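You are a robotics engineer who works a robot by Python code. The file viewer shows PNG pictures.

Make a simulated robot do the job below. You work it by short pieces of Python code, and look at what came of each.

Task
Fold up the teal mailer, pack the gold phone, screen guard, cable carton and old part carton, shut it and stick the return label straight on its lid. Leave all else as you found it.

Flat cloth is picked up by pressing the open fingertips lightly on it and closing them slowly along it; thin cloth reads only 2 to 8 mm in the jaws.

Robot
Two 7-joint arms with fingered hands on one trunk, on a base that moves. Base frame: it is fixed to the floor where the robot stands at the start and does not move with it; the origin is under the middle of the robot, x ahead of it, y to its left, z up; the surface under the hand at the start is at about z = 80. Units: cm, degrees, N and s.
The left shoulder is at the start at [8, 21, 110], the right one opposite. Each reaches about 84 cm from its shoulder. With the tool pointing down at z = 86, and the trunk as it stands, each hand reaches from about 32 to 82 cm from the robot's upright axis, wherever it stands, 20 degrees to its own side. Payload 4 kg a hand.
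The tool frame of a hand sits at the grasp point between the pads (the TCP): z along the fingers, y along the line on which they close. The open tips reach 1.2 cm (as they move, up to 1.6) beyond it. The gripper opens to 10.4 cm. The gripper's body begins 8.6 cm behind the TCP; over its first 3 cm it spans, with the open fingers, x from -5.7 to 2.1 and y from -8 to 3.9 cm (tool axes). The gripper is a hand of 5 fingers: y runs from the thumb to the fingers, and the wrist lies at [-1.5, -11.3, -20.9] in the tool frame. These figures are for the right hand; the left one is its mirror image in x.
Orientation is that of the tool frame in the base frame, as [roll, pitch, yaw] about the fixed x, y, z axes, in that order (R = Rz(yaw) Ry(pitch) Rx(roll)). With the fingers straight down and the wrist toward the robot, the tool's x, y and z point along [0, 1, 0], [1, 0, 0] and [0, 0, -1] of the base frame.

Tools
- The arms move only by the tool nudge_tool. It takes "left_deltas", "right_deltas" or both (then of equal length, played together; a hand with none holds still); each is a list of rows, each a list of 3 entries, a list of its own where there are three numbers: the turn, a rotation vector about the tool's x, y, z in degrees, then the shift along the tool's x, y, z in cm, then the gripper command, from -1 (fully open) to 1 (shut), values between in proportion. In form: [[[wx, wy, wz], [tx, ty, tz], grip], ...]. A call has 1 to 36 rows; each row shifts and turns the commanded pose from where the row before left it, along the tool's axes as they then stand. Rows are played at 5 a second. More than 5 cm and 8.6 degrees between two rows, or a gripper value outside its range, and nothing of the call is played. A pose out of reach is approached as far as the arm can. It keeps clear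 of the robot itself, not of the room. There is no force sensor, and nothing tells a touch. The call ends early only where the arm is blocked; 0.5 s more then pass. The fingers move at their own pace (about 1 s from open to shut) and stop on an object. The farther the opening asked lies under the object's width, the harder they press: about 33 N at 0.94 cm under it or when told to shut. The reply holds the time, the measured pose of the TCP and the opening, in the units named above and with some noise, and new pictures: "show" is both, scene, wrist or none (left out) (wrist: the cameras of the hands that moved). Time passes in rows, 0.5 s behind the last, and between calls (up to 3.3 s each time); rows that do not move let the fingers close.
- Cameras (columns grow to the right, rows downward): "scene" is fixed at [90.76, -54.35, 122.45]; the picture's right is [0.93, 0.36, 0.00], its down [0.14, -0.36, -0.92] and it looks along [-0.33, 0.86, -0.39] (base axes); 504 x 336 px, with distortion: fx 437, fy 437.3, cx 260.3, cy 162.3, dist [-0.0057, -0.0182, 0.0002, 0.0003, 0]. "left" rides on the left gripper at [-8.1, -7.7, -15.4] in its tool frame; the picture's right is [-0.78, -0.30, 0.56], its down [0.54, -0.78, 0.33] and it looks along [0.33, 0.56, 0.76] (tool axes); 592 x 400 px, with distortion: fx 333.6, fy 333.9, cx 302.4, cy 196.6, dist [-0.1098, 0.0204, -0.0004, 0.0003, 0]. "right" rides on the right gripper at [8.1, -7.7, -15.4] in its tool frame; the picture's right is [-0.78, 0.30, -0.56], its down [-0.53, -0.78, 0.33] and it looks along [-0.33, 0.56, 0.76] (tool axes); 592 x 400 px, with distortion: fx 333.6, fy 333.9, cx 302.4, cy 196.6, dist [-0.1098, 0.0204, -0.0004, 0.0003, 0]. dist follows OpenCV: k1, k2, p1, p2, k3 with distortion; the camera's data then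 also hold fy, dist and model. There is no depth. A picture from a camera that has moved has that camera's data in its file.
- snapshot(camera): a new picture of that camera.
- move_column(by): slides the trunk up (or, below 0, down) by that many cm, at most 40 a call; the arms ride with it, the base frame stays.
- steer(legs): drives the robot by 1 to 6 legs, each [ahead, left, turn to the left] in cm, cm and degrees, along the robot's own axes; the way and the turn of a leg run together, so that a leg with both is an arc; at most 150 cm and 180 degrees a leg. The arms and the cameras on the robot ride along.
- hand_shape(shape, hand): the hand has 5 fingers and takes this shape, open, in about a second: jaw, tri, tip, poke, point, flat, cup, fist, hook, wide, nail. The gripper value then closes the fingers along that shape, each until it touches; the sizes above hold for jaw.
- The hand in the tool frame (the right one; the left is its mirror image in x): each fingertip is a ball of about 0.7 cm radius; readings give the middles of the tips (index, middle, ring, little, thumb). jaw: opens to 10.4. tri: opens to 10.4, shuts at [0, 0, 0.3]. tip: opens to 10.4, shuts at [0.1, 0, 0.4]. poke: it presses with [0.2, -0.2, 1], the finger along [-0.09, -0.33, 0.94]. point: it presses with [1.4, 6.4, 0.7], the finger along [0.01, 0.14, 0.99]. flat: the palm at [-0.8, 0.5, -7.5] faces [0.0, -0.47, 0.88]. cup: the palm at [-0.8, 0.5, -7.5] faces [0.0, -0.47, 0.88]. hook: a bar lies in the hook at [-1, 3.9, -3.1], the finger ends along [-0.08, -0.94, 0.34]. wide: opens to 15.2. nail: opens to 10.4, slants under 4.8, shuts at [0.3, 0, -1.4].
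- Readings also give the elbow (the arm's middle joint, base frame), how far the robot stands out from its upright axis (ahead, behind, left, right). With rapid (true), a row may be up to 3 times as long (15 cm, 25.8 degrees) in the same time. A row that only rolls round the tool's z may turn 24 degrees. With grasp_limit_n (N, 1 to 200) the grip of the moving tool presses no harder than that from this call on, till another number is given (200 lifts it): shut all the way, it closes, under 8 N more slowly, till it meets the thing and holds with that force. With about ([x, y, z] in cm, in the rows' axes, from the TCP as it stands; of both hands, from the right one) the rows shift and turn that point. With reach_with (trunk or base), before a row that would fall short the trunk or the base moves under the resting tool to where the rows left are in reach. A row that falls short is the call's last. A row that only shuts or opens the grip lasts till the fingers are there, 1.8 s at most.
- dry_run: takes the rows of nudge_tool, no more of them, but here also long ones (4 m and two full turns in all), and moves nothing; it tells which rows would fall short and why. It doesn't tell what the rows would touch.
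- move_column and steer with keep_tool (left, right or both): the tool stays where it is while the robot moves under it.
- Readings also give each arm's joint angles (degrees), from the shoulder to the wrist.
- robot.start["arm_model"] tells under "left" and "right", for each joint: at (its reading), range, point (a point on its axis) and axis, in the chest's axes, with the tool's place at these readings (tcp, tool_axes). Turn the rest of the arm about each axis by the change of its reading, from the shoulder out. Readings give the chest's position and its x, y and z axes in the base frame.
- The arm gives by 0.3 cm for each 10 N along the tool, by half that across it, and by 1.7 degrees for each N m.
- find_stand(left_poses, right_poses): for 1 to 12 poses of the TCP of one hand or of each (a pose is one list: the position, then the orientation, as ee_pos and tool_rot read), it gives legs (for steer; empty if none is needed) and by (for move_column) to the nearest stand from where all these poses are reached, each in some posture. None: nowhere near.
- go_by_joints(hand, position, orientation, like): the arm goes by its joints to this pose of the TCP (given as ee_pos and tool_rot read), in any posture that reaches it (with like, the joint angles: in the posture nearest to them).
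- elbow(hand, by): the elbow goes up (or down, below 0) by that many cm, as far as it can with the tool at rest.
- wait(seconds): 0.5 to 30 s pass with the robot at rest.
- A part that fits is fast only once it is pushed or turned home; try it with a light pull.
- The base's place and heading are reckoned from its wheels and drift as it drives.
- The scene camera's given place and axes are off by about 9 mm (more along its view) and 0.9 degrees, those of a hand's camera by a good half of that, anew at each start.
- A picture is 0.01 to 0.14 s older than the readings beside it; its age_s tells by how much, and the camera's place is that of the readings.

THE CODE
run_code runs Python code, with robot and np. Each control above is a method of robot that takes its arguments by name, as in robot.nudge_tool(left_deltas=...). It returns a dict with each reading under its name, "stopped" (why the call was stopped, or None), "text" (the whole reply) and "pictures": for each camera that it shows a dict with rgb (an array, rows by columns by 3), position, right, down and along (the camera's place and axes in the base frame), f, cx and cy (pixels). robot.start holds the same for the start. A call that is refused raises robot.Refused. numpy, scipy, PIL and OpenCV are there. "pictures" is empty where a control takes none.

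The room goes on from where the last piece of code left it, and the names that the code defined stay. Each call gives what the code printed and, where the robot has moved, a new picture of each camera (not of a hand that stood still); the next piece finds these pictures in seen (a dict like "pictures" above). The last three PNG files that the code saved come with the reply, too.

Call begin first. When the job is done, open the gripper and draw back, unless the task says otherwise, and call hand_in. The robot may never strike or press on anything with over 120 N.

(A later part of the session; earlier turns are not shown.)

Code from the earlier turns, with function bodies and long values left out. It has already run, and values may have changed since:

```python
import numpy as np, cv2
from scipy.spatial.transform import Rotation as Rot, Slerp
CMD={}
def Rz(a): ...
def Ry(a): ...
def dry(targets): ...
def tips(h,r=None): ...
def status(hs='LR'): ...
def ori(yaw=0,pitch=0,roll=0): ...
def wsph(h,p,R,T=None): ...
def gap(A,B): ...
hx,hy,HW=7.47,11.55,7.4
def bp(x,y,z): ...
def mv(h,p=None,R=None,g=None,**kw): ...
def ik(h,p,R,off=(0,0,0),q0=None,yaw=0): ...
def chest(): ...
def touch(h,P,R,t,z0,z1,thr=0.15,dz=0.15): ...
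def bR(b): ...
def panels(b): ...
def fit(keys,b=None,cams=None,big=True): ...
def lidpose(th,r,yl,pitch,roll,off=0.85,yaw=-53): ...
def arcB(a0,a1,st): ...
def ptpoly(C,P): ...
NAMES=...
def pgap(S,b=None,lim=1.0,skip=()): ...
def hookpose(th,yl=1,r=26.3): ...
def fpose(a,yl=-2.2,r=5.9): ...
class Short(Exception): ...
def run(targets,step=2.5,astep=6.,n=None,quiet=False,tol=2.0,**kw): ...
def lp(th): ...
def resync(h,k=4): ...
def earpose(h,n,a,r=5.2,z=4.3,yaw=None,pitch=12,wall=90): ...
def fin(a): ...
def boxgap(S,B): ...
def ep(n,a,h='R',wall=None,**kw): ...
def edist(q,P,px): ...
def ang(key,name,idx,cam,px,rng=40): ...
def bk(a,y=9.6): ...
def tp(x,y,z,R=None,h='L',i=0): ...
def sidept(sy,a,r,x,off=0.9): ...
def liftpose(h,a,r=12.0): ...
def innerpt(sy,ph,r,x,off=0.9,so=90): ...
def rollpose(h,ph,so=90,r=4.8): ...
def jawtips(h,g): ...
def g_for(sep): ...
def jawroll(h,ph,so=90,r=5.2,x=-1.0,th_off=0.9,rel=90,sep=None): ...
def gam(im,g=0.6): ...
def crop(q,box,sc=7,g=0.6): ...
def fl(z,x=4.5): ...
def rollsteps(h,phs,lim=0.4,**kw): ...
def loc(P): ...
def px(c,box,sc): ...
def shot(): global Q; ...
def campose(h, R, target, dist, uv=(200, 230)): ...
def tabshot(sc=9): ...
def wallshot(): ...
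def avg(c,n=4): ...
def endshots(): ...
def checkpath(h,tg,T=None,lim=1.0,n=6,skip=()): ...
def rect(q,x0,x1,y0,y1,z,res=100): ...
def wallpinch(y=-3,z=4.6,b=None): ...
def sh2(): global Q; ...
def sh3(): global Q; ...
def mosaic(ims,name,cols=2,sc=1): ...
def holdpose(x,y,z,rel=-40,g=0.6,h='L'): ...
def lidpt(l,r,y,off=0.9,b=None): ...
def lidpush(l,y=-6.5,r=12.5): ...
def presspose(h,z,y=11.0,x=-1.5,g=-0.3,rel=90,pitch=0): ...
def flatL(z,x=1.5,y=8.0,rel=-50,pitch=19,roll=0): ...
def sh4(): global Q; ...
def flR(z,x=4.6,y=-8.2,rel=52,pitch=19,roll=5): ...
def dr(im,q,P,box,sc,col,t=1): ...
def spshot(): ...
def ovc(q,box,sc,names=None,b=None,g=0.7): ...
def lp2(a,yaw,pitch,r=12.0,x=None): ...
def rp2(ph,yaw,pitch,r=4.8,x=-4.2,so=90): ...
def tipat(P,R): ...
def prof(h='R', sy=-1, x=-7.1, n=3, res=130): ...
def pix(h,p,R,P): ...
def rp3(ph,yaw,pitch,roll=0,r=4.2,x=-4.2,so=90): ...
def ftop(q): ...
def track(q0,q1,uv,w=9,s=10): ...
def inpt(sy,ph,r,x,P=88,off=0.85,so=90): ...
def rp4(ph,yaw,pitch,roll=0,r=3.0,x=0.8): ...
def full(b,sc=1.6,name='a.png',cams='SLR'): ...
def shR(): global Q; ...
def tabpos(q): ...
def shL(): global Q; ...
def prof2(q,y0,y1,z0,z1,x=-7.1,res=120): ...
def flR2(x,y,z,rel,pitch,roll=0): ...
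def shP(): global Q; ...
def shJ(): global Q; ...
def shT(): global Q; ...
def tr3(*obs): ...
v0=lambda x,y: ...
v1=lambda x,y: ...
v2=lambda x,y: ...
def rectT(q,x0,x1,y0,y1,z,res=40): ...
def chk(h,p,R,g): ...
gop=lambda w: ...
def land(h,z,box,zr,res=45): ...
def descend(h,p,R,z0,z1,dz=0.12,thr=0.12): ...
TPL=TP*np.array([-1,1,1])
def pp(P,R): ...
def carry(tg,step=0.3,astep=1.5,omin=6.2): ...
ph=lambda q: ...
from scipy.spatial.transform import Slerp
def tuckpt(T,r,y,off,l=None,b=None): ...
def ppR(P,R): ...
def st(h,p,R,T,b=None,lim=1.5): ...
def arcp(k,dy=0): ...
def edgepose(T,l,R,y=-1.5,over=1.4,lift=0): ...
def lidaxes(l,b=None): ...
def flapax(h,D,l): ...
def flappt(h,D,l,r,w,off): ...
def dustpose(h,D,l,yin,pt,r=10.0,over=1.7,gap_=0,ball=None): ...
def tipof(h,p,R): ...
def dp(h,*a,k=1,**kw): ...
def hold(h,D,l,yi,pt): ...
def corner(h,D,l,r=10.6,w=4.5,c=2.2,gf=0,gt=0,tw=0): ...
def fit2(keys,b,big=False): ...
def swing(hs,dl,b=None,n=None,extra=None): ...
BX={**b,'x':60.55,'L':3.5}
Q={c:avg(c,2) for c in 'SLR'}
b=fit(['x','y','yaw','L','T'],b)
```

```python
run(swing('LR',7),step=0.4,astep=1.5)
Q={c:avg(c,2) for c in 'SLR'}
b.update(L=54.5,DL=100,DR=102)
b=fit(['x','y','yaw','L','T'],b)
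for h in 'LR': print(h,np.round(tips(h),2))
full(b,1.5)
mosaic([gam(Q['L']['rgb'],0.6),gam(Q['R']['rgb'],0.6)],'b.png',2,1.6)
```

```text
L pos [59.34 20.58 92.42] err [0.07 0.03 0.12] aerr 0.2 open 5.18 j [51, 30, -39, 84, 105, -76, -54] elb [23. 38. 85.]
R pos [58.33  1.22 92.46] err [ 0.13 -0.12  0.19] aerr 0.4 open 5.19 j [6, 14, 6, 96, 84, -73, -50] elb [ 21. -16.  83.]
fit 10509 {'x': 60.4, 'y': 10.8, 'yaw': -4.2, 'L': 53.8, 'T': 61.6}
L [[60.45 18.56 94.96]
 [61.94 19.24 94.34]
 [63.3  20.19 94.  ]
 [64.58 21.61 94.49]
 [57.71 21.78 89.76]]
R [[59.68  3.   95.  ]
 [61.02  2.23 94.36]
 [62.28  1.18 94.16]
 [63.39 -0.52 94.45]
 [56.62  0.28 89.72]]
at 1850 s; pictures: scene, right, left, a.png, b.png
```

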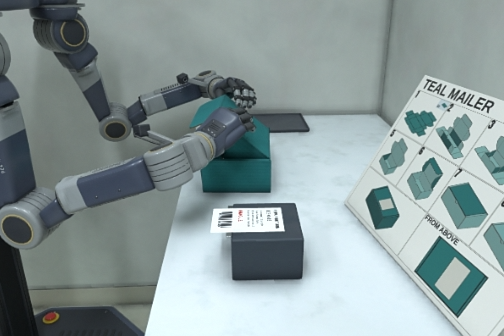

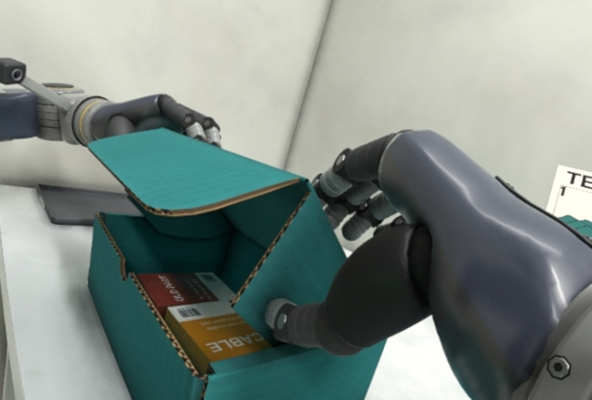

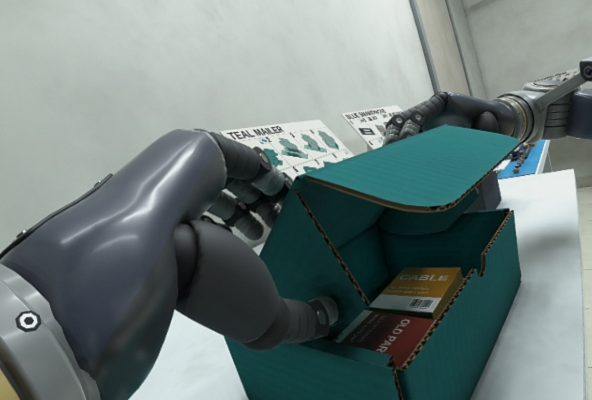

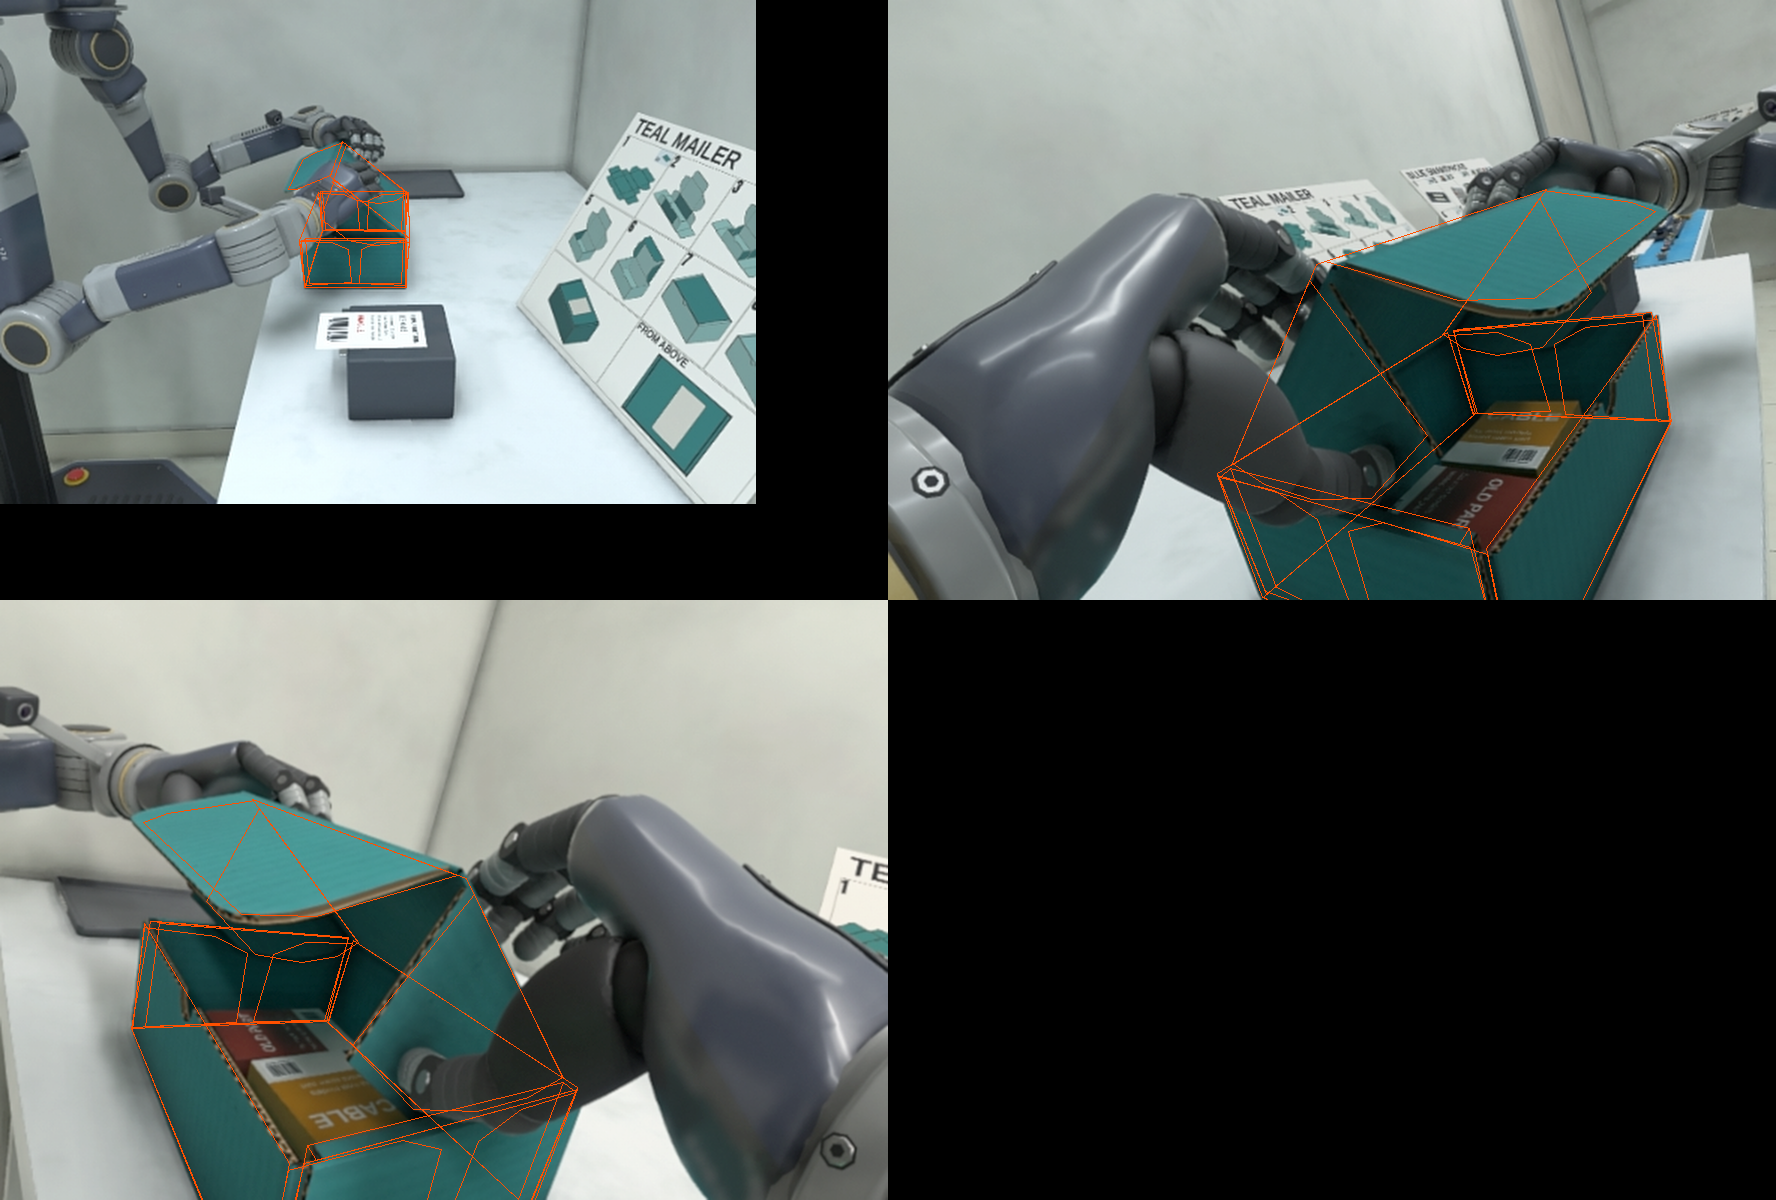

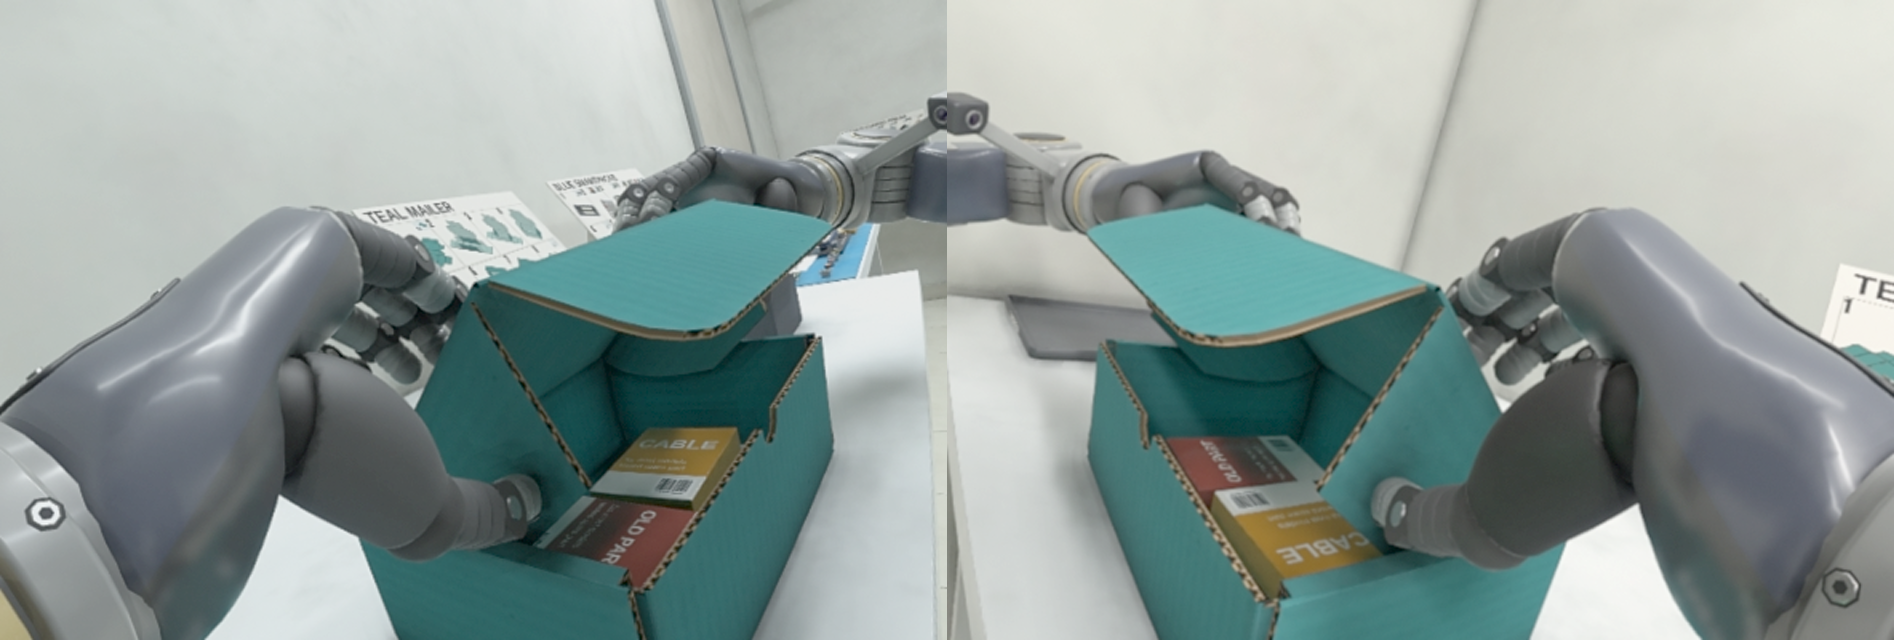

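```python
run(swing('LR',3),step=0.3,astep=1.)
Q={c:avg(c,2) for c in 'SLR'}
b.update(L=57,DL=100,DR=102)
b=fit(['x','y','yaw','L','T'],b,big=False)
BX.update({k:b[k] for k in ['x','y','yaw','L','T']}); BX['yaw']=-3.8
def front(T,l,y=0,r=4.5,c=2.5,gf=0,gt=0,yaw=0):
    er,ey_,ei=lidaxes(l)
    Fp=lidpt(l,14.45-c,y,-(0.87+gf)); Tp=tuckpt(T,r,y,-(0.87+gt),l)
    ty=Fp-Tp; sep=np.linalg.norm(ty); ty/=sep; tx=ey_; tz=np.cross(tx,ty); R=np.stack([tx,ty,tz],1)@Ry(yaw)
    g=g_for(sep); T_=jawtips('R',g); return (Tp-R@T_[4],R,g)
for T,l,r in[(62,57,5.2),(80,57,4.8),(95,57,4.4),(106,57,4.0),(106,66,4.0),(104,74,3.8)]:
    p,R,g=front(T,l,0,r); bb=dict(BX,T=T,L=l)
    S=wsph('R',p,R,jawtips('R',g))
    print(T,l,p.round(1),'pitch %.0f'%np.degrees(np.arcsin(R[0,2])),'g %.2f'%g,pgap(S,bb,lim=1.5),ik('R',p,R)[:2],'other',gap(S,wsph('L',*CMD['L']))[0])
P=bp(hx+0.35+0.87,2,5.8)
print(P)
for yaw in(-30,-45,-60,-75,-90):
  for pitch in(0,15,30,45):
    for roll in (0,):
      R=ori(yaw,pitch,roll); p=pp(P,R); S=wsph('L',p,R,TPL); e=ik('L',p,R)
      print(yaw,pitch,pgap(S,BX,lim=1.2),e[:2])
```

```text
L pos [59.13 20.49 91.86] err [ 0.1  -0.07  0.07] aerr 0.3 open 5.22 j [51, 28, -39, 84, 106, -76, -58] elb [23. 38. 85.]
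R pos [57.95  1.22 91.95] err [-0.01 -0.14  0.2 ] aerr 0.4 open 5.19 j [5, 13, 6, 96, 86, -72, -55] elb [ 20. -15.  82.]
fit 8724 {'x': 60.3, 'y': 10.6, 'yaw': -3.8, 'L': 57.6, 'T': 62.8}
62 57 [55.3 10.9 95.3] pitch 5 g -0.18 {'L': (-0.2, 'ix5'), 'T': (-0.0, 'th5')} (0.0, [-36, 47, -10, 99, -24, -113, 32]) other 6.0
80 57 [55.8 10.9 94.7] pitch 16 g -0.03 {'L': (-0.2, 'ix5'), 'T': (-0.0, 'th5')} (0.0, [-30, 40, -23, 104, -28, -106, 39]) other 6.0
95 57 [56.3 10.9 94.4] pitch 24 g 0.11 {'L': (-0.1, 'ix5'), 'T': (-0.0, 'th5')} (0.0, [-31, 34, -23, 106, -36, -97, 40]) other 5.9
106 57 [56.7 10.8 94.3] pitch 29 g 0.24 {'L': (-0.1, 'ix5'), 'T': (-0.0, 'th5')} (0.0, [-32, 31, -24, 107, -41, -92, 42]) other 5.9
106 66 [55.8 10.9 92.4] pitch 38 g 0.24 {'L': (-0.1, 'ix5'), 'T': (0.0, 'th5')} (0.0, [-31, 21, -28, 107, -53, -82, 50]) other 5.9
104 74 [55.2 10.9 90.8] pitch 43 g 0.26 {'F': (0.5, 'th4'), 'L': (-0.1, 'ix5'), 'T': (0.0, 'th5')} (0.01, [-30, 15, -32, 106, -62, -76, 57]) other 6.1
[69.14 12.01 85.95]
-30 0 {'B': (-0.3, 'ix4'), 'L': (-1.2, 'th0'), 'DL': (0.5, 'lt5'), 'T': (1.1, 'fl1')} (0.0, [28, 49, -50, 91, 39, -82, 4])
-30 15 {'B': (-0.6, 'ix4'), 'L': (-2.1, 'palm'), 'DL': (-1.6, 'palm'), 'T': (-1.7, 'fl1'), 'PL': (1.1, 'lt4'), 'IL': (1.1, 'lt4')} (0.0, [31, 31, -45, 98, 31, -68, -7])
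-30 30 {'F': (1.1, 'fl1'), 'FL': (1.1, 'tb1'), 'B': (-0.9, 'ix4'), 'BL': (-0.4, 'lt5'), 'L': (-1.4, 'palm'), 'DL': (-1.6, 'palm'), 'T': (-1.2, 'brk'), 'SL': (-0.3, 'lt5'), 'PL': (-0.7, 'lt4'), 'IL': (-0.8, 'lt5')} (0.0, [34, 16, -41, 99, 36, -48, -25])
-30 45 {'F': (-1.8, 'fl1'), 'FL': (-1.8, 'fl1'), 'B': (-0.9, 'ix4'), 'BL': (-0.8, 'lt5'), 'L': (-1.2, 'ix2'), 'DL': (-2.0, 'palm'), 'SL': (-2.3, 'palm'), 'PL': (-2.2, 'palm'), 'IL': (-1.8, 'palm')} (0.0, [41, 8, -44, 92, 64, -30, -58])
-45 0 {'B': (-0.3, 'ix4'), 'L': (-1.4, 'th1'), 'DL': (0.3, 'tb1')} (0.0, [31, 54, -53, 82, 55, -78, -14])
-45 15 {'B': (-0.6, 'ix4'), 'BL': (1.2, 'rg4'), 'L': (-1.8, 'tb2'), 'DL': (-1.8, 'tb2'), 'T': (0.4, 'cam'), 'SL': (1.1, 'rg5'), 'PL': (0.6, 'rg4'), 'IL': (0.6, 'rg4')} (0.0, [36, 40, -48, 88, 54, -67, -26])
-45 30 {'FL': (0.3, 'tb1'), 'B': (-0.9, 'rg2'), 'BL': (-0.7, 'rg5'), 'L': (-1.4, 'palm'), 'DL': (-1.7, 'palm'), 'T': (-0.9, 'cam'), 'SL': (-1.0, 'tb1'), 'PL': (-1.6, 'tb1'), 'IL': (-1.6, 'tb1')} (0.0, [41, 28, -46, 88, 64, -54, -45])
-45 45 {'F': (0.6, 'cam'), 'FL': (-1.1, 'tb2'), 'B': (-1.1, 'lt2'), 'BL': (-1.0, 'tb1'), 'L': (-1.1, 'ix3'), 'DL': (-1.6, 'palm'), 'SL': (-1.9, 'tb2'), 'PL': (-1.4, 'palm'), 'IL': (-1.8, 'tb1')} (0.0, [42, 20, -44, 81, 87, -45, -73])
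-60 0 {'B': (-0.2, 'ix4'), 'L': (-1.1, 'th2'), 'DL': (0.0, 'th1')} (0.0, [30, 61, -55, 70, 70, -78, -34])
-60 15 {'B': (-0.6, 'md2'), 'BL': (0.4, 'th1'), 'L': (-0.7, 'th0'), 'DL': (-1.3, 'th1'), 'T': (0.9, 'cam'), 'SL': (0.4, 'th1'), 'PL': (-0.1, 'th1'), 'IL': (-0.1, 'th1')} (0.0, [36, 50, -51, 74, 75, -69, -46])
-60 30 {'B': (-0.8, 'md2'), 'BL': (-0.9, 'th1'), 'L': (-0.7, 'palm'), 'DL': (-1.1, 'th1'), 'SL': (-1.3, 'th0'), 'PL': (-1.2, 'th0'), 'IL': (-1.0, 'th1')} (0.0, [39, 40, -47, 72, 85, -62, -63])
-60 45 {'B': (-0.8, 'md1'), 'BL': (-0.8, 'rg4'), 'L': (-1.1, 'palm'), 'DL': (-1.4, 'palm'), 'SL': (-1.2, 'th0'), 'PL': (-0.9, 'palm'), 'IL': (-0.8, 'th1')} (0.0, [36, 34, -40, 64, 101, -61, -84])
-75 0 {'B': (-0.2, 'ix4'), 'L': (-0.8, 'th2'), 'DL': (-0.3, 'th2'), 'PL': (0.8, 'th2'), 'IL': (0.8, 'th2')} (0.0, [25, 67, -55, 55, 81, -81, -55])
-75 15 {'B': (-0.3, 'ix4'), 'BL': (-0.3, 'th2'), 'L': (-0.7, 'th1'), 'DL': (-1.2, 'th2'), 'SL': (-0.1, 'th1'), 'PL': (-0.5, 'th2'), 'IL': (-0.6, 'th2')} (0.0, [29, 59, -50, 55, 89, -76, -66])
-75 30 {'B': (-0.6, 'md5'), 'BL': (-1.1, 'th1'), 'L': (-0.4, 'ix4'), 'DL': (-0.2, 'th2'), 'SL': (-1.4, 'th1'), 'PL': (-0.1, 'th1'), 'IL': (-0.8, 'th1')} (0.0, [30, 52, -44, 50, 98, -75, -80])
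-75 45 {'B': (-0.5, 'ix4'), 'BL': (-1.3, 'th1'), 'L': (-0.8, 'palm'), 'DL': (-0.8, 'palm'), 'SL': (-1.2, 'th1'), 'PL': (-0.3, 'palm'), 'IL': (-1.1, 'th1')} (0.0, [26, 48, -36, 39, 110, -78, -96])
-90 0 {'B': (-0.2, 'ix4'), 'L': (-0.2, 'ix4'), 'DL': (0.5, 'th2'), 'PL': (1.0, 'th2'), 'IL': (1.0, 'th2')} (0.0, [17, 74, -54, 35, 88, -88, -77])
-90 15 {'B': (-1.1, 'th2'), 'BL': (-0.5, 'th2'), 'L': (-1.0, 'th2'), 'DL': (-0.9, 'th2'), 'SL': (-0.1, 'th2'), 'PL': (-0.1, 'th2'), 'IL': (-0.2, 'th2')} (0.0, [18, 70, -48, 29, 96, -87, -88])
-90 30 {'B': (-0.9, 'th2'), 'BL': (-0.6, 'th1'), 'L': (-0.2, 'ix4'), 'DL': (0.7, 'th1'), 'SL': (-0.4, 'th1'), 'PL': (0.5, 'th1'), 'IL': (-0.1, 'th2')} (0.01, [16, 68, -41, 15, 104, -91, -102])
-90 45 {'B': (-0.8, 'th2'), 'BL': (-0.6, 'th1'), 'L': (-0.2, 'ix3'), 'DL': (0.6, 'palm'), 'SL': (-0.5, 'th1'), 'PL': (1.0, 'palm'), 'IL': (0.2, 'th2')} (1.38, [16, 63, -36, 12, 112, -92, -109])
at 1852 s; pictures: scene, right, left
```

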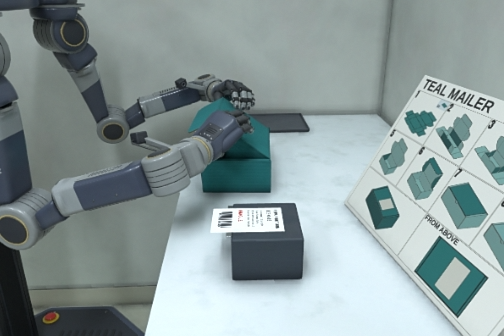

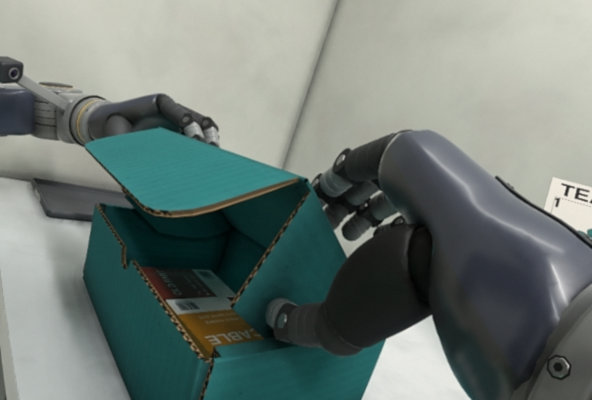

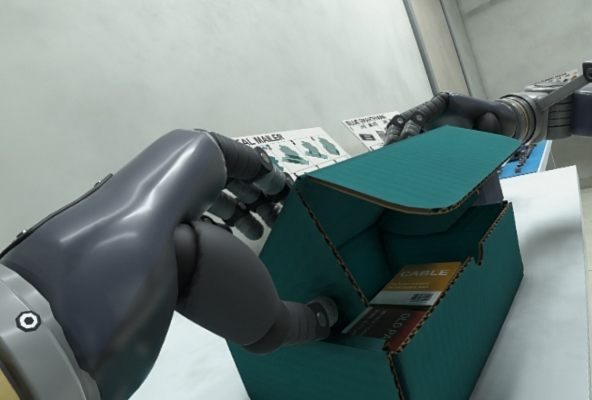

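```python
print(NAMES)
RS=[wsph('R',p,R,jawtips('R',g)) for p,R,g in [front(62,57,-1,5.2),front(106,57,-1,4),front(104,74,-1,3.8)]]
PN=panels(dict(BX,L=55))
def clear_excl(S,ex):
    m=np.array([n not in ex for n in NAMES]); best=(9,None,None)
    for n,P_ in PN.items():
        if n in('base','FL','FR','BR','IR','PR','SR','DR'): continue
        d=ptpoly(S[m,:3],P_)-S[m,3]-0.15; i=d.argmin()
        if d[i]<best[0]: best=(round(float(d[i]),2),n,np.array(NAMES)[m][i])
    return best
res=[]
for yl in (2,4.5):
  P=bp(hx+0.35+0.87,yl,5.8)
  for yaw in(-30,-45,-60,-75,-90):
    for pitch in(-15,0,15,30):
      for roll in(-45,-30,-15,0,15,30,45):
        R=ori(yaw,pitch,roll); p=pp(P,R); S=wsph('L',p,R,TPL); c=clear_excl(S,('ix5','ix4'))
        if c[0]>0.25:
            e=ik('L',p,R)
            res.append((yl,yaw,pitch,roll,c,pgap(S,BX,lim=0.6).get('B'),e[:2],min(gap(S,s)[0] for s in RS)))
for r_ in res:
    if r_[6][0]<0.3: print(r_)
```

```text
['cam', 'brk', 'fl1', 'fl2', 'wr', 'tb1', 'tb2', 'palm', 'palm', 'palm', 'palm', 'palm', 'palm', 'palm', 'palm', 'palm', 'ix0', 'ix1', 'ix2', 'ix3', 'ix4', 'ix5', 'md0', 'md1', 'md2', 'md3', 'md4', 'md5', 'rg0', 'rg1', 'rg2', 'rg3', 'rg4', 'rg5', 'lt0', 'lt1', 'lt2', 'lt3', 'lt4', 'lt5', 'th0', 'th1', 'th2', 'th3', 'th4', 'th5']
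(2, -60, -15, -30, (0.31, 'L', np.str_('th2')), (-0.0, 'ix5'), (0.0, [12, 78, -56, 24, 88, -96, -36]), np.float64(9.6))
(2, -75, -15, -15, (0.73, 'L', np.str_('th5')), (-0.0, 'ix5'), (0.0, [9, 81, -59, 25, 84, -94, -54]), np.float64(8.2))
(2, -75, -15, 0, (0.3, 'L', np.str_('th5')), (-0.1, 'ix4'), (0.0, [18, 76, -60, 50, 76, -88, -48]), np.float64(5.7))
(2, -90, -15, 0, (0.68, 'L', np.str_('th5')), (-0.2, 'ix4'), (0.0, [12, 80, -60, 36, 81, -91, -69]), np.float64(8.3))
(4.5, -60, -15, -30, (0.48, 'DL', np.str_('th2')), (-0.0, 'ix5'), (0.0, [14, 79, -56, 22, 88, -97, -39]), np.float64(11.7))
(4.5, -75, -15, -15, (0.73, 'L', np.str_('th5')), (-0.0, 'ix5'), (0.0, [11, 81, -59, 24, 84, -95, -56]), np.float64(10.4))
(4.5, -75, -15, 0, (0.3, 'L', np.str_('th5')), (-0.1, 'ix4'), (0.0, [21, 76, -60, 50, 76, -89, -51]), np.float64(8.1))
(4.5, -90, -15, 0, (0.68, 'L', np.str_('th5')), (-0.2, 'ix4'), (0.0, [14, 80, -60, 35, 81, -91, -71]), np.float64(9.9))
at 1852 s; pictures: none, as the robot has not moved
```

```python
res=[]
TJ=jawtips('L',-1); ey_=Rz(BX['yaw'])@np.array([0,1.,0]); ex_=Rz(BX['yaw'])@np.array([1.,0,0])
for yl in (2,4,6):
  P=bp(hx+0.35+0.87,yl,5.6)
  for yaw in(-30,-45,-60,-75):
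    for pitch in(-15,0,15,30):
      for roll in(-45,-30,-15,0,15):
        R=ori(yaw,pitch,roll); p=P-R@TJ[0]; S=wsph('L',p,R,TJ); c=clear_excl(S,('ix5','ix4'))
        if c[0]>0.2:
            e=ik('L',p,R)
            res.append((yl,yaw,pitch,roll,c,pgap(S,BX,lim=0.6).get('B'),e[:2],min(gap(S,s)[0] for s in RS),round((S[:,2]-S[:,3]).min(),1)))
for r_ in res:
    if r_[6][0]<0.3: print(r_)
```

```text
(2, -75, -15, -15, (0.4, 'PL', np.str_('th5')), (0.0, 'ix5'), (0.0, [9, 80, -59, 29, 84, -94, -51]), np.float64(6.9), np.float64(84.4))
(2, -75, -15, 0, (0.44, 'L', np.str_('ix3')), (-0.2, 'ix4'), (0.0, [17, 75, -60, 52, 75, -88, -46]), np.float64(4.3), np.float64(85.0))
(2, -75, 0, -15, (0.27, 'SL', np.str_('th5')), (0.0, 'ix5'), (0.0, [17, 73, -53, 36, 90, -89, -57]), np.float64(10.0), np.float64(84.3))
(4, -60, -15, -30, (1.0, 'PL', np.str_('th5')), (0.0, 'ix5'), (0.0, [13, 79, -56, 23, 88, -96, -37]), np.float64(10.2), np.float64(83.6))
(4, -60, -15, -15, (1.03, 'PL', np.str_('th5')), (0.0, 'ix5'), (0.0, [19, 75, -58, 45, 80, -91, -31]), np.float64(6.5), np.float64(84.4))
(4, -60, -15, 0, (0.62, 'B', np.str_('ix3')), (-0.0, 'ix4'), (0.0, [23, 72, -59, 62, 69, -87, -29]), np.float64(3.4), np.float64(85.0))
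(4, -60, 0, -30, (1.06, 'SL', np.str_('th5')), (0.0, 'ix5'), (0.0, [21, 70, -51, 34, 93, -91, -43]), np.float64(12.2), np.float64(83.5))
(4, -60, 0, -15, (0.88, 'L', np.str_('ix3')), (0.0, 'ix5'), (0.0, [27, 66, -53, 55, 84, -83, -38]), np.float64(9.4), np.float64(84.3))
(4, -60, 0, 0, (0.47, 'L', np.str_('ix3')), (-0.3, 'ix4'), (0.0, [31, 61, -55, 71, 70, -78, -35]), np.float64(7.0), np.float64(85.0))
(4, -60, 15, -30, (0.73, 'SL', np.str_('th5')), (0.0, 'ix5'), (0.0, [25, 63, -46, 36, 99, -87, -54]), np.float64(12.1), np.float64(82.1))
(4, -60, 15, -15, (0.54, 'L', np.str_('ix3')), (-0.1, 'ix4'), (0.0, [32, 57, -49, 58, 89, -77, -49]), np.float64(10.7), np.float64(82.2))
(4, -75, -15, -15, (0.98, 'L', np.str_('ix3')), (0.0, 'ix5'), (0.0, [11, 80, -59, 28, 84, -95, -53]), np.float64(8.6), np.float64(84.4))
(4, -75, -15, 0, (0.44, 'L', np.str_('ix3')), (-0.2, 'ix4'), (0.0, [20, 75, -60, 52, 76, -88, -48]), np.float64(6.2), np.float64(85.0))
(4, -75, 0, -15, (0.88, 'B', np.str_('ix3')), (0.0, 'ix5'), (0.0, [19, 73, -53, 34, 90, -91, -59]), np.float64(10.8), np.float64(84.3))
(4, -75, 0, 0, (0.42, 'L', np.str_('ix3')), (-0.3, 'ix4'), (0.0, [27, 67, -55, 57, 81, -82, -55]), np.float64(9.1), np.float64(85.0))
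(4, -75, 15, -15, (0.67, 'B', np.str_('ix3')), (-0.1, 'ix4'), (0.0, [22, 67, -48, 34, 97, -89, -69]), np.float64(11.0), np.float64(82.2))
(4, -75, 15, 0, (0.22, 'L', np.str_('ix3')), (-0.4, 'ix4'), (0.0, [31, 59, -50, 58, 88, -78, -66]), np.float64(9.7), np.float64(82.3))
(4, -75, 30, -15, (0.32, 'L', np.str_('ix3')), (-0.2, 'ix4'), (0.0, [22, 63, -41, 26, 105, -90, -83]), np.float64(11.4), np.float64(79.5))
(6, -45, -15, -45, (0.74, 'B', np.str_('md5')), (0.0, 'ix5'), (0.0, [21, 72, -52, 30, 94, -95, -19]), np.float64(13.2), np.float64(83.0))
(6, -45, -15, -30, (0.93, 'B', np.str_('md5')), (0.0, 'ix5'), (0.0, [24, 71, -55, 45, 85, -91, -16]), np.float64(10.2), np.float64(83.6))
(6, -45, -15, -15, (1.07, 'B', np.str_('md5')), (0.0, 'ix5'), (0.0, [26, 70, -57, 58, 74, -89, -14]), np.float64(6.1), np.float64(84.4))
(6, -45, -15, 0, (0.77, 'L', np.str_('th1')), (0.0, 'ix5'), (0.0, [26, 68, -58, 70, 61, -88, -12]), np.float64(2.4), np.float64(85.0))
(6, -45, 0, -45, (0.94, 'B', np.str_('md5')), (0.0, 'ix5'), (0.0, [27, 64, -48, 38, 98, -89, -29]), np.float64(13.4), np.float64(82.8))
(6, -45, 0, -30, (1.07, 'B', np.str_('md5')), (0.0, 'ix5'), (0.0, [32, 62, -51, 55, 87, -83, -24]), np.float64(11.8), np.float64(83.5))
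(6, -45, 0, -15, (0.83, 'B', np.str_('ix3')), (0.0, 'ix5'), (0.0, [34, 59, -52, 69, 73, -80, -20]), np.float64(8.1), np.float64(84.3))
(6, -45, 15, -45, (0.87, 'B', np.str_('ix3')), (0.0, 'ix5'), (0.0, [30, 57, -44, 39, 103, -86, -43]), np.float64(13.4), np.float64(82.0))
(6, -45, 15, -30, (0.6, 'L', np.str_('ix3')), (0.0, 'ix5'), (0.0, [36, 53, -48, 59, 92, -77, -37]), np.float64(12.9), np.float64(82.1))
(6, -45, 15, -15, (0.4, 'L', np.str_('ix3')), (-0.2, 'ix4'), (0.0, [40, 48, -49, 75, 76, -71, -32]), np.float64(9.1), np.float64(82.2))
(6, -60, -15, -30, (1.14, 'B', np.str_('md5')), (0.0, 'ix5'), (0.0, [14, 79, -56, 21, 88, -97, -39]), np.float64(11.9), np.float64(83.6))
(6, -60, -15, -15, (1.13, 'L', np.str_('ix3')), (0.0, 'ix5'), (0.0, [21, 75, -58, 45, 81, -92, -34]), np.float64(8.3), np.float64(84.4))
(6, -60, -15, 0, (0.62, 'B', np.str_('ix3')), (-0.0, 'ix4'), (0.0, [25, 72, -59, 62, 70, -88, -31]), np.float64(5.4), np.float64(85.0))
(6, -60, 0, -30, (1.24, 'B', np.str_('md5')), (0.0, 'ix5'), (0.0, [22, 71, -51, 32, 94, -92, -45]), np.float64(13.0), np.float64(83.5))
(6, -60, 0, -15, (0.88, 'L', np.str_('ix3')), (0.0, 'ix5'), (0.0, [29, 66, -53, 54, 84, -85, -40]), np.float64(10.9), np.float64(84.3))
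(6, -60, 0, 0, (0.47, 'L', np.str_('ix3')), (-0.3, 'ix4'), (0.0, [33, 61, -54, 70, 71, -79, -37]), np.float64(8.0), np.float64(85.0))
(6, -60, 15, -30, (0.88, 'B', np.str_('ix3')), (0.0, 'ix5'), (0.0, [26, 64, -46, 33, 100, -89, -57]), np.float64(13.0), np.float64(82.1))
(6, -60, 15, -15, (0.54, 'L', np.str_('ix3')), (-0.1, 'ix4'), (0.0, [34, 57, -49, 56, 90, -79, -52]), np.float64(11.8), np.float64(82.2))
(6, -60, 30, -30, (0.42, 'B', np.str_('ix3')), (0.0, 'ix4'), (0.0, [25, 60, -40, 28, 107, -90, -72]), np.float64(13.2), np.float64(79.4))
(6, -75, -15, -15, (0.98, 'L', np.str_('ix3')), (0.0, 'ix5'), (0.0, [13, 81, -59, 27, 84, -96, -55]), np.float64(10.4), np.float64(84.4))
(6, -75, -15, 0, (0.44, 'L', np.str_('ix3')), (-0.2, 'ix4'), (0.0, [22, 75, -60, 52, 76, -89, -50]), np.float64(8.2), np.float64(85.0))
(6, -75, 0, -15, (0.88, 'B', np.str_('ix3')), (0.0, 'ix5'), (0.0, [20, 74, -53, 33, 90, -92, -61]), np.float64(11.7), np.float64(84.3))
(6, -75, 0, 0, (0.42, 'L', np.str_('ix3')), (-0.3, 'ix4'), (0.0, [29, 67, -55, 56, 82, -83, -57]), np.float64(10.3), np.float64(85.0))
(6, -75, 15, -15, (0.67, 'B', np.str_('ix3')), (-0.1, 'ix4'), (0.0, [23, 68, -48, 31, 97, -90, -72]), np.float64(12.0), np.float64(82.2))
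(6, -75, 15, 0, (0.22, 'L', np.str_('ix3')), (-0.4, 'ix4'), (0.0, [33, 59, -49, 56, 89, -79, -68]), np.float64(10.8), np.float64(82.3))
(6, -75, 30, -15, (0.32, 'L', np.str_('ix3')), (-0.2, 'ix4'), (0.01, [23, 64, -41, 23, 105, -92, -85]), np.float64(12.5), np.float64(79.5))
at 1852 s; pictures: none, as the robot has not moved
```

```python
p,R=CMD['R']
print(R[:,2].round(2))
mv('R',p-R[:,2]*2.0+np.array([0,0,0.2]),R,step=0.4)
mv('R',p-R[:,2]*7+np.array([0,0,2.0]),R,step=1.5)
Q={c:avg(c,2) for c in 'SLR'}
b.update(DR=90)
b=fit(['x','y','yaw','L','T'],b,big=False)
full(b,1.5)
```

```text
[ 0.27  0.8  -0.54]
R pos [57.4  -0.32 93.13] err [-0.03 -0.09  0.09] aerr 0.4 open 5.2 j [7, 13, 7, 98, 86, -75, -52] elb [ 20. -15.  82.]
R pos [56.08 -4.39 97.83] err [-0.02 -0.17  0.28] aerr 0.4 open 5.2 j [13, 18, 10, 102, 86, -83, -44] elb [ 23. -16.  83.]
fit 6073 {'x': 60.3, 'y': 10.7, 'yaw': -3.7, 'L': 58.3, 'T': 62.2}
at 1855 s; pictures: scene, right, a.png
```

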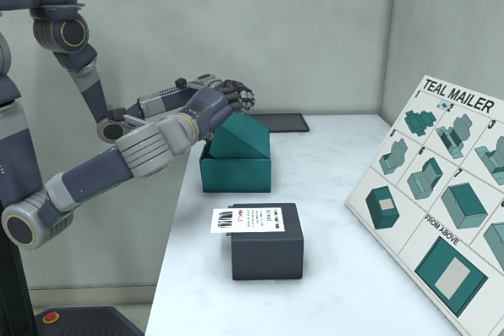

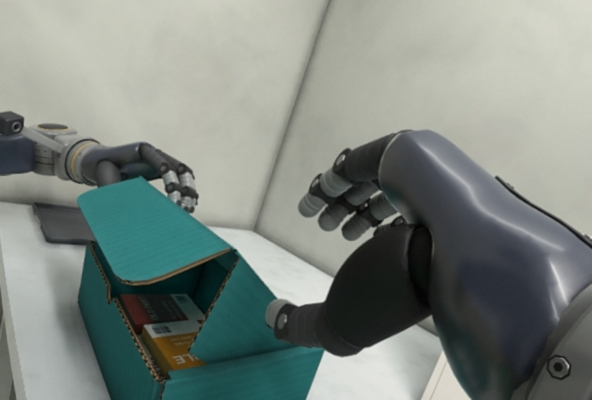

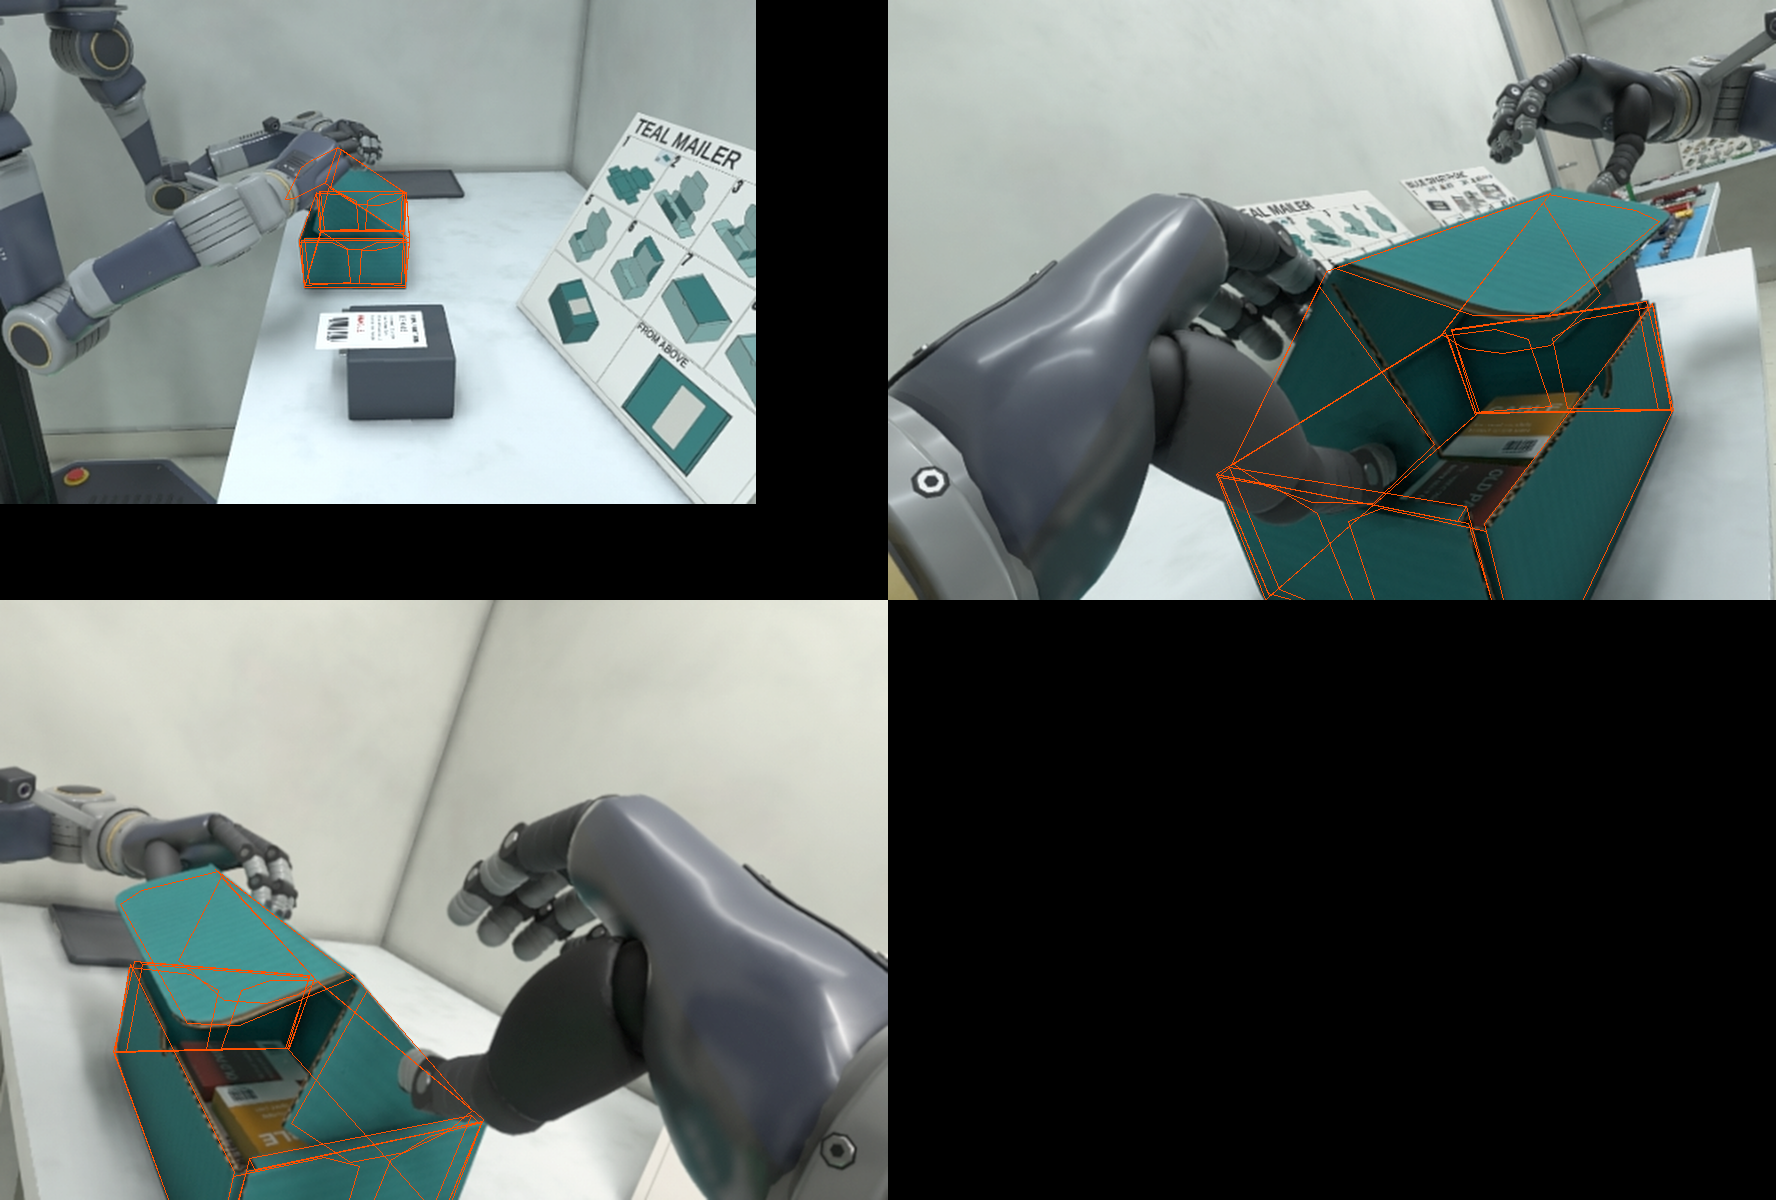

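```python
BX.update(x=b['x'],y=b['y'],yaw=b['yaw'],L=58,T=62.2,DR=90)
YF=0.5
pA,RA,gA=front(62,58,YF,5.2,gf=0.0,gt=1.2)
print(pA.round(1),gA,'pitch',np.degrees(np.arcsin(RA[0,2])))
p,R=CMD['R']
Rm=Slerp([0,1],Rot.from_matrix([R,RA]))(0.5).as_matrix()
tg=[(p+[0,0,5],R,None),(np.array([55.5,3,104]),Rm,gA),(pA+[0,0,5],RA,gA)]
checkpath('R',tg,jawtips('R',gA),lim=2)
print(dry({'R':tg}))
```

```text
[54.9 11.5 95.6] -0.278915884984559 pitch -1.9415393856827665
{} minz 94.4 disp 10.2 tray 45.8 other 20.7 (0.0, [13, 25, 9, 105, 83, -84, -33], [27.0, -16.0, 84.0], [46.0, -26.0, 105.0])
{} minz 99.0 disp 16.1 tray 41.3 other 16.0 (0.0, [-5, 43, -5, 121, 25, -102, 15], [35.0, -13.0, 88.0], [41.0, -10.0, 118.0])
{} minz 99.4 disp 26.5 tray 32.6 other 7.3 (0.0, [-57, 62, 21, 91, -47, -113, 12], [29.0, 8.0, 96.0], [44.0, 11.0, 122.0])
every row is in reach
right fingertips at the last pose, as now bent (base frame): [[48.1, 34.9, 100.3], [48.7, 33.3, 100.3], [49.4, 31.8, 100.7], [50.2, 30.4, 102.0], [42.0, 31.9, 100.6]]
at 1855 s; pictures: scene
```

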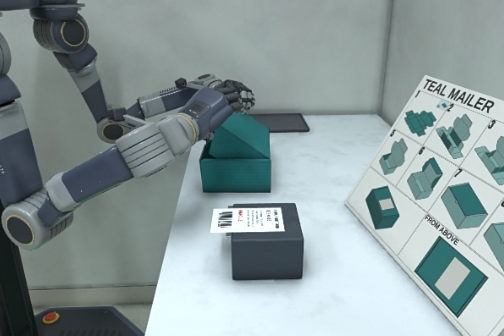

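```python
pA,RA,gA=front(62,58,YF,5.4,c=2.2,gf=0.0,gt=0.8)
print(pA.round(1),gA,'pitch',np.degrees(np.arcsin(RA[0,2])))
tg=[(p+[0,0,5],R,None),(np.array([55.5,3,104]),Rm,gA),(pA+[0,0,3],RA,gA)]
run({'R':tg},step=2,astep=5)
Q={c:avg(c,2) for c in 'SLR'}
b=fit(['x','y','yaw','L','T'],b,big=False)
full(b,1.5); print(tips('R').round(1))
```

```text
[54.8 11.5 95.5] -0.2316951036797017 pitch 2.5083577945119453
R pos [54.78 11.43 98.6 ] err [-0.01 -0.06  0.13] aerr 0.3 open 6.35 j [-42, 53, -2, 98, -29, -117, 26] elb [32. -0. 92.]
fit 3548 {'x': 60.1, 'y': 11.0, 'yaw': -2.7, 'L': 58.4, 'T': 57.1}
[[ 58.7  11.8  98.4]
 [ 58.6  10.1  98.4]
 [ 58.5   8.5  98.8]
 [ 58.7   7.1 100. ]
 [ 50.8  11.6  98.1]]
at 1859 s; pictures: scene, right, a.png
```

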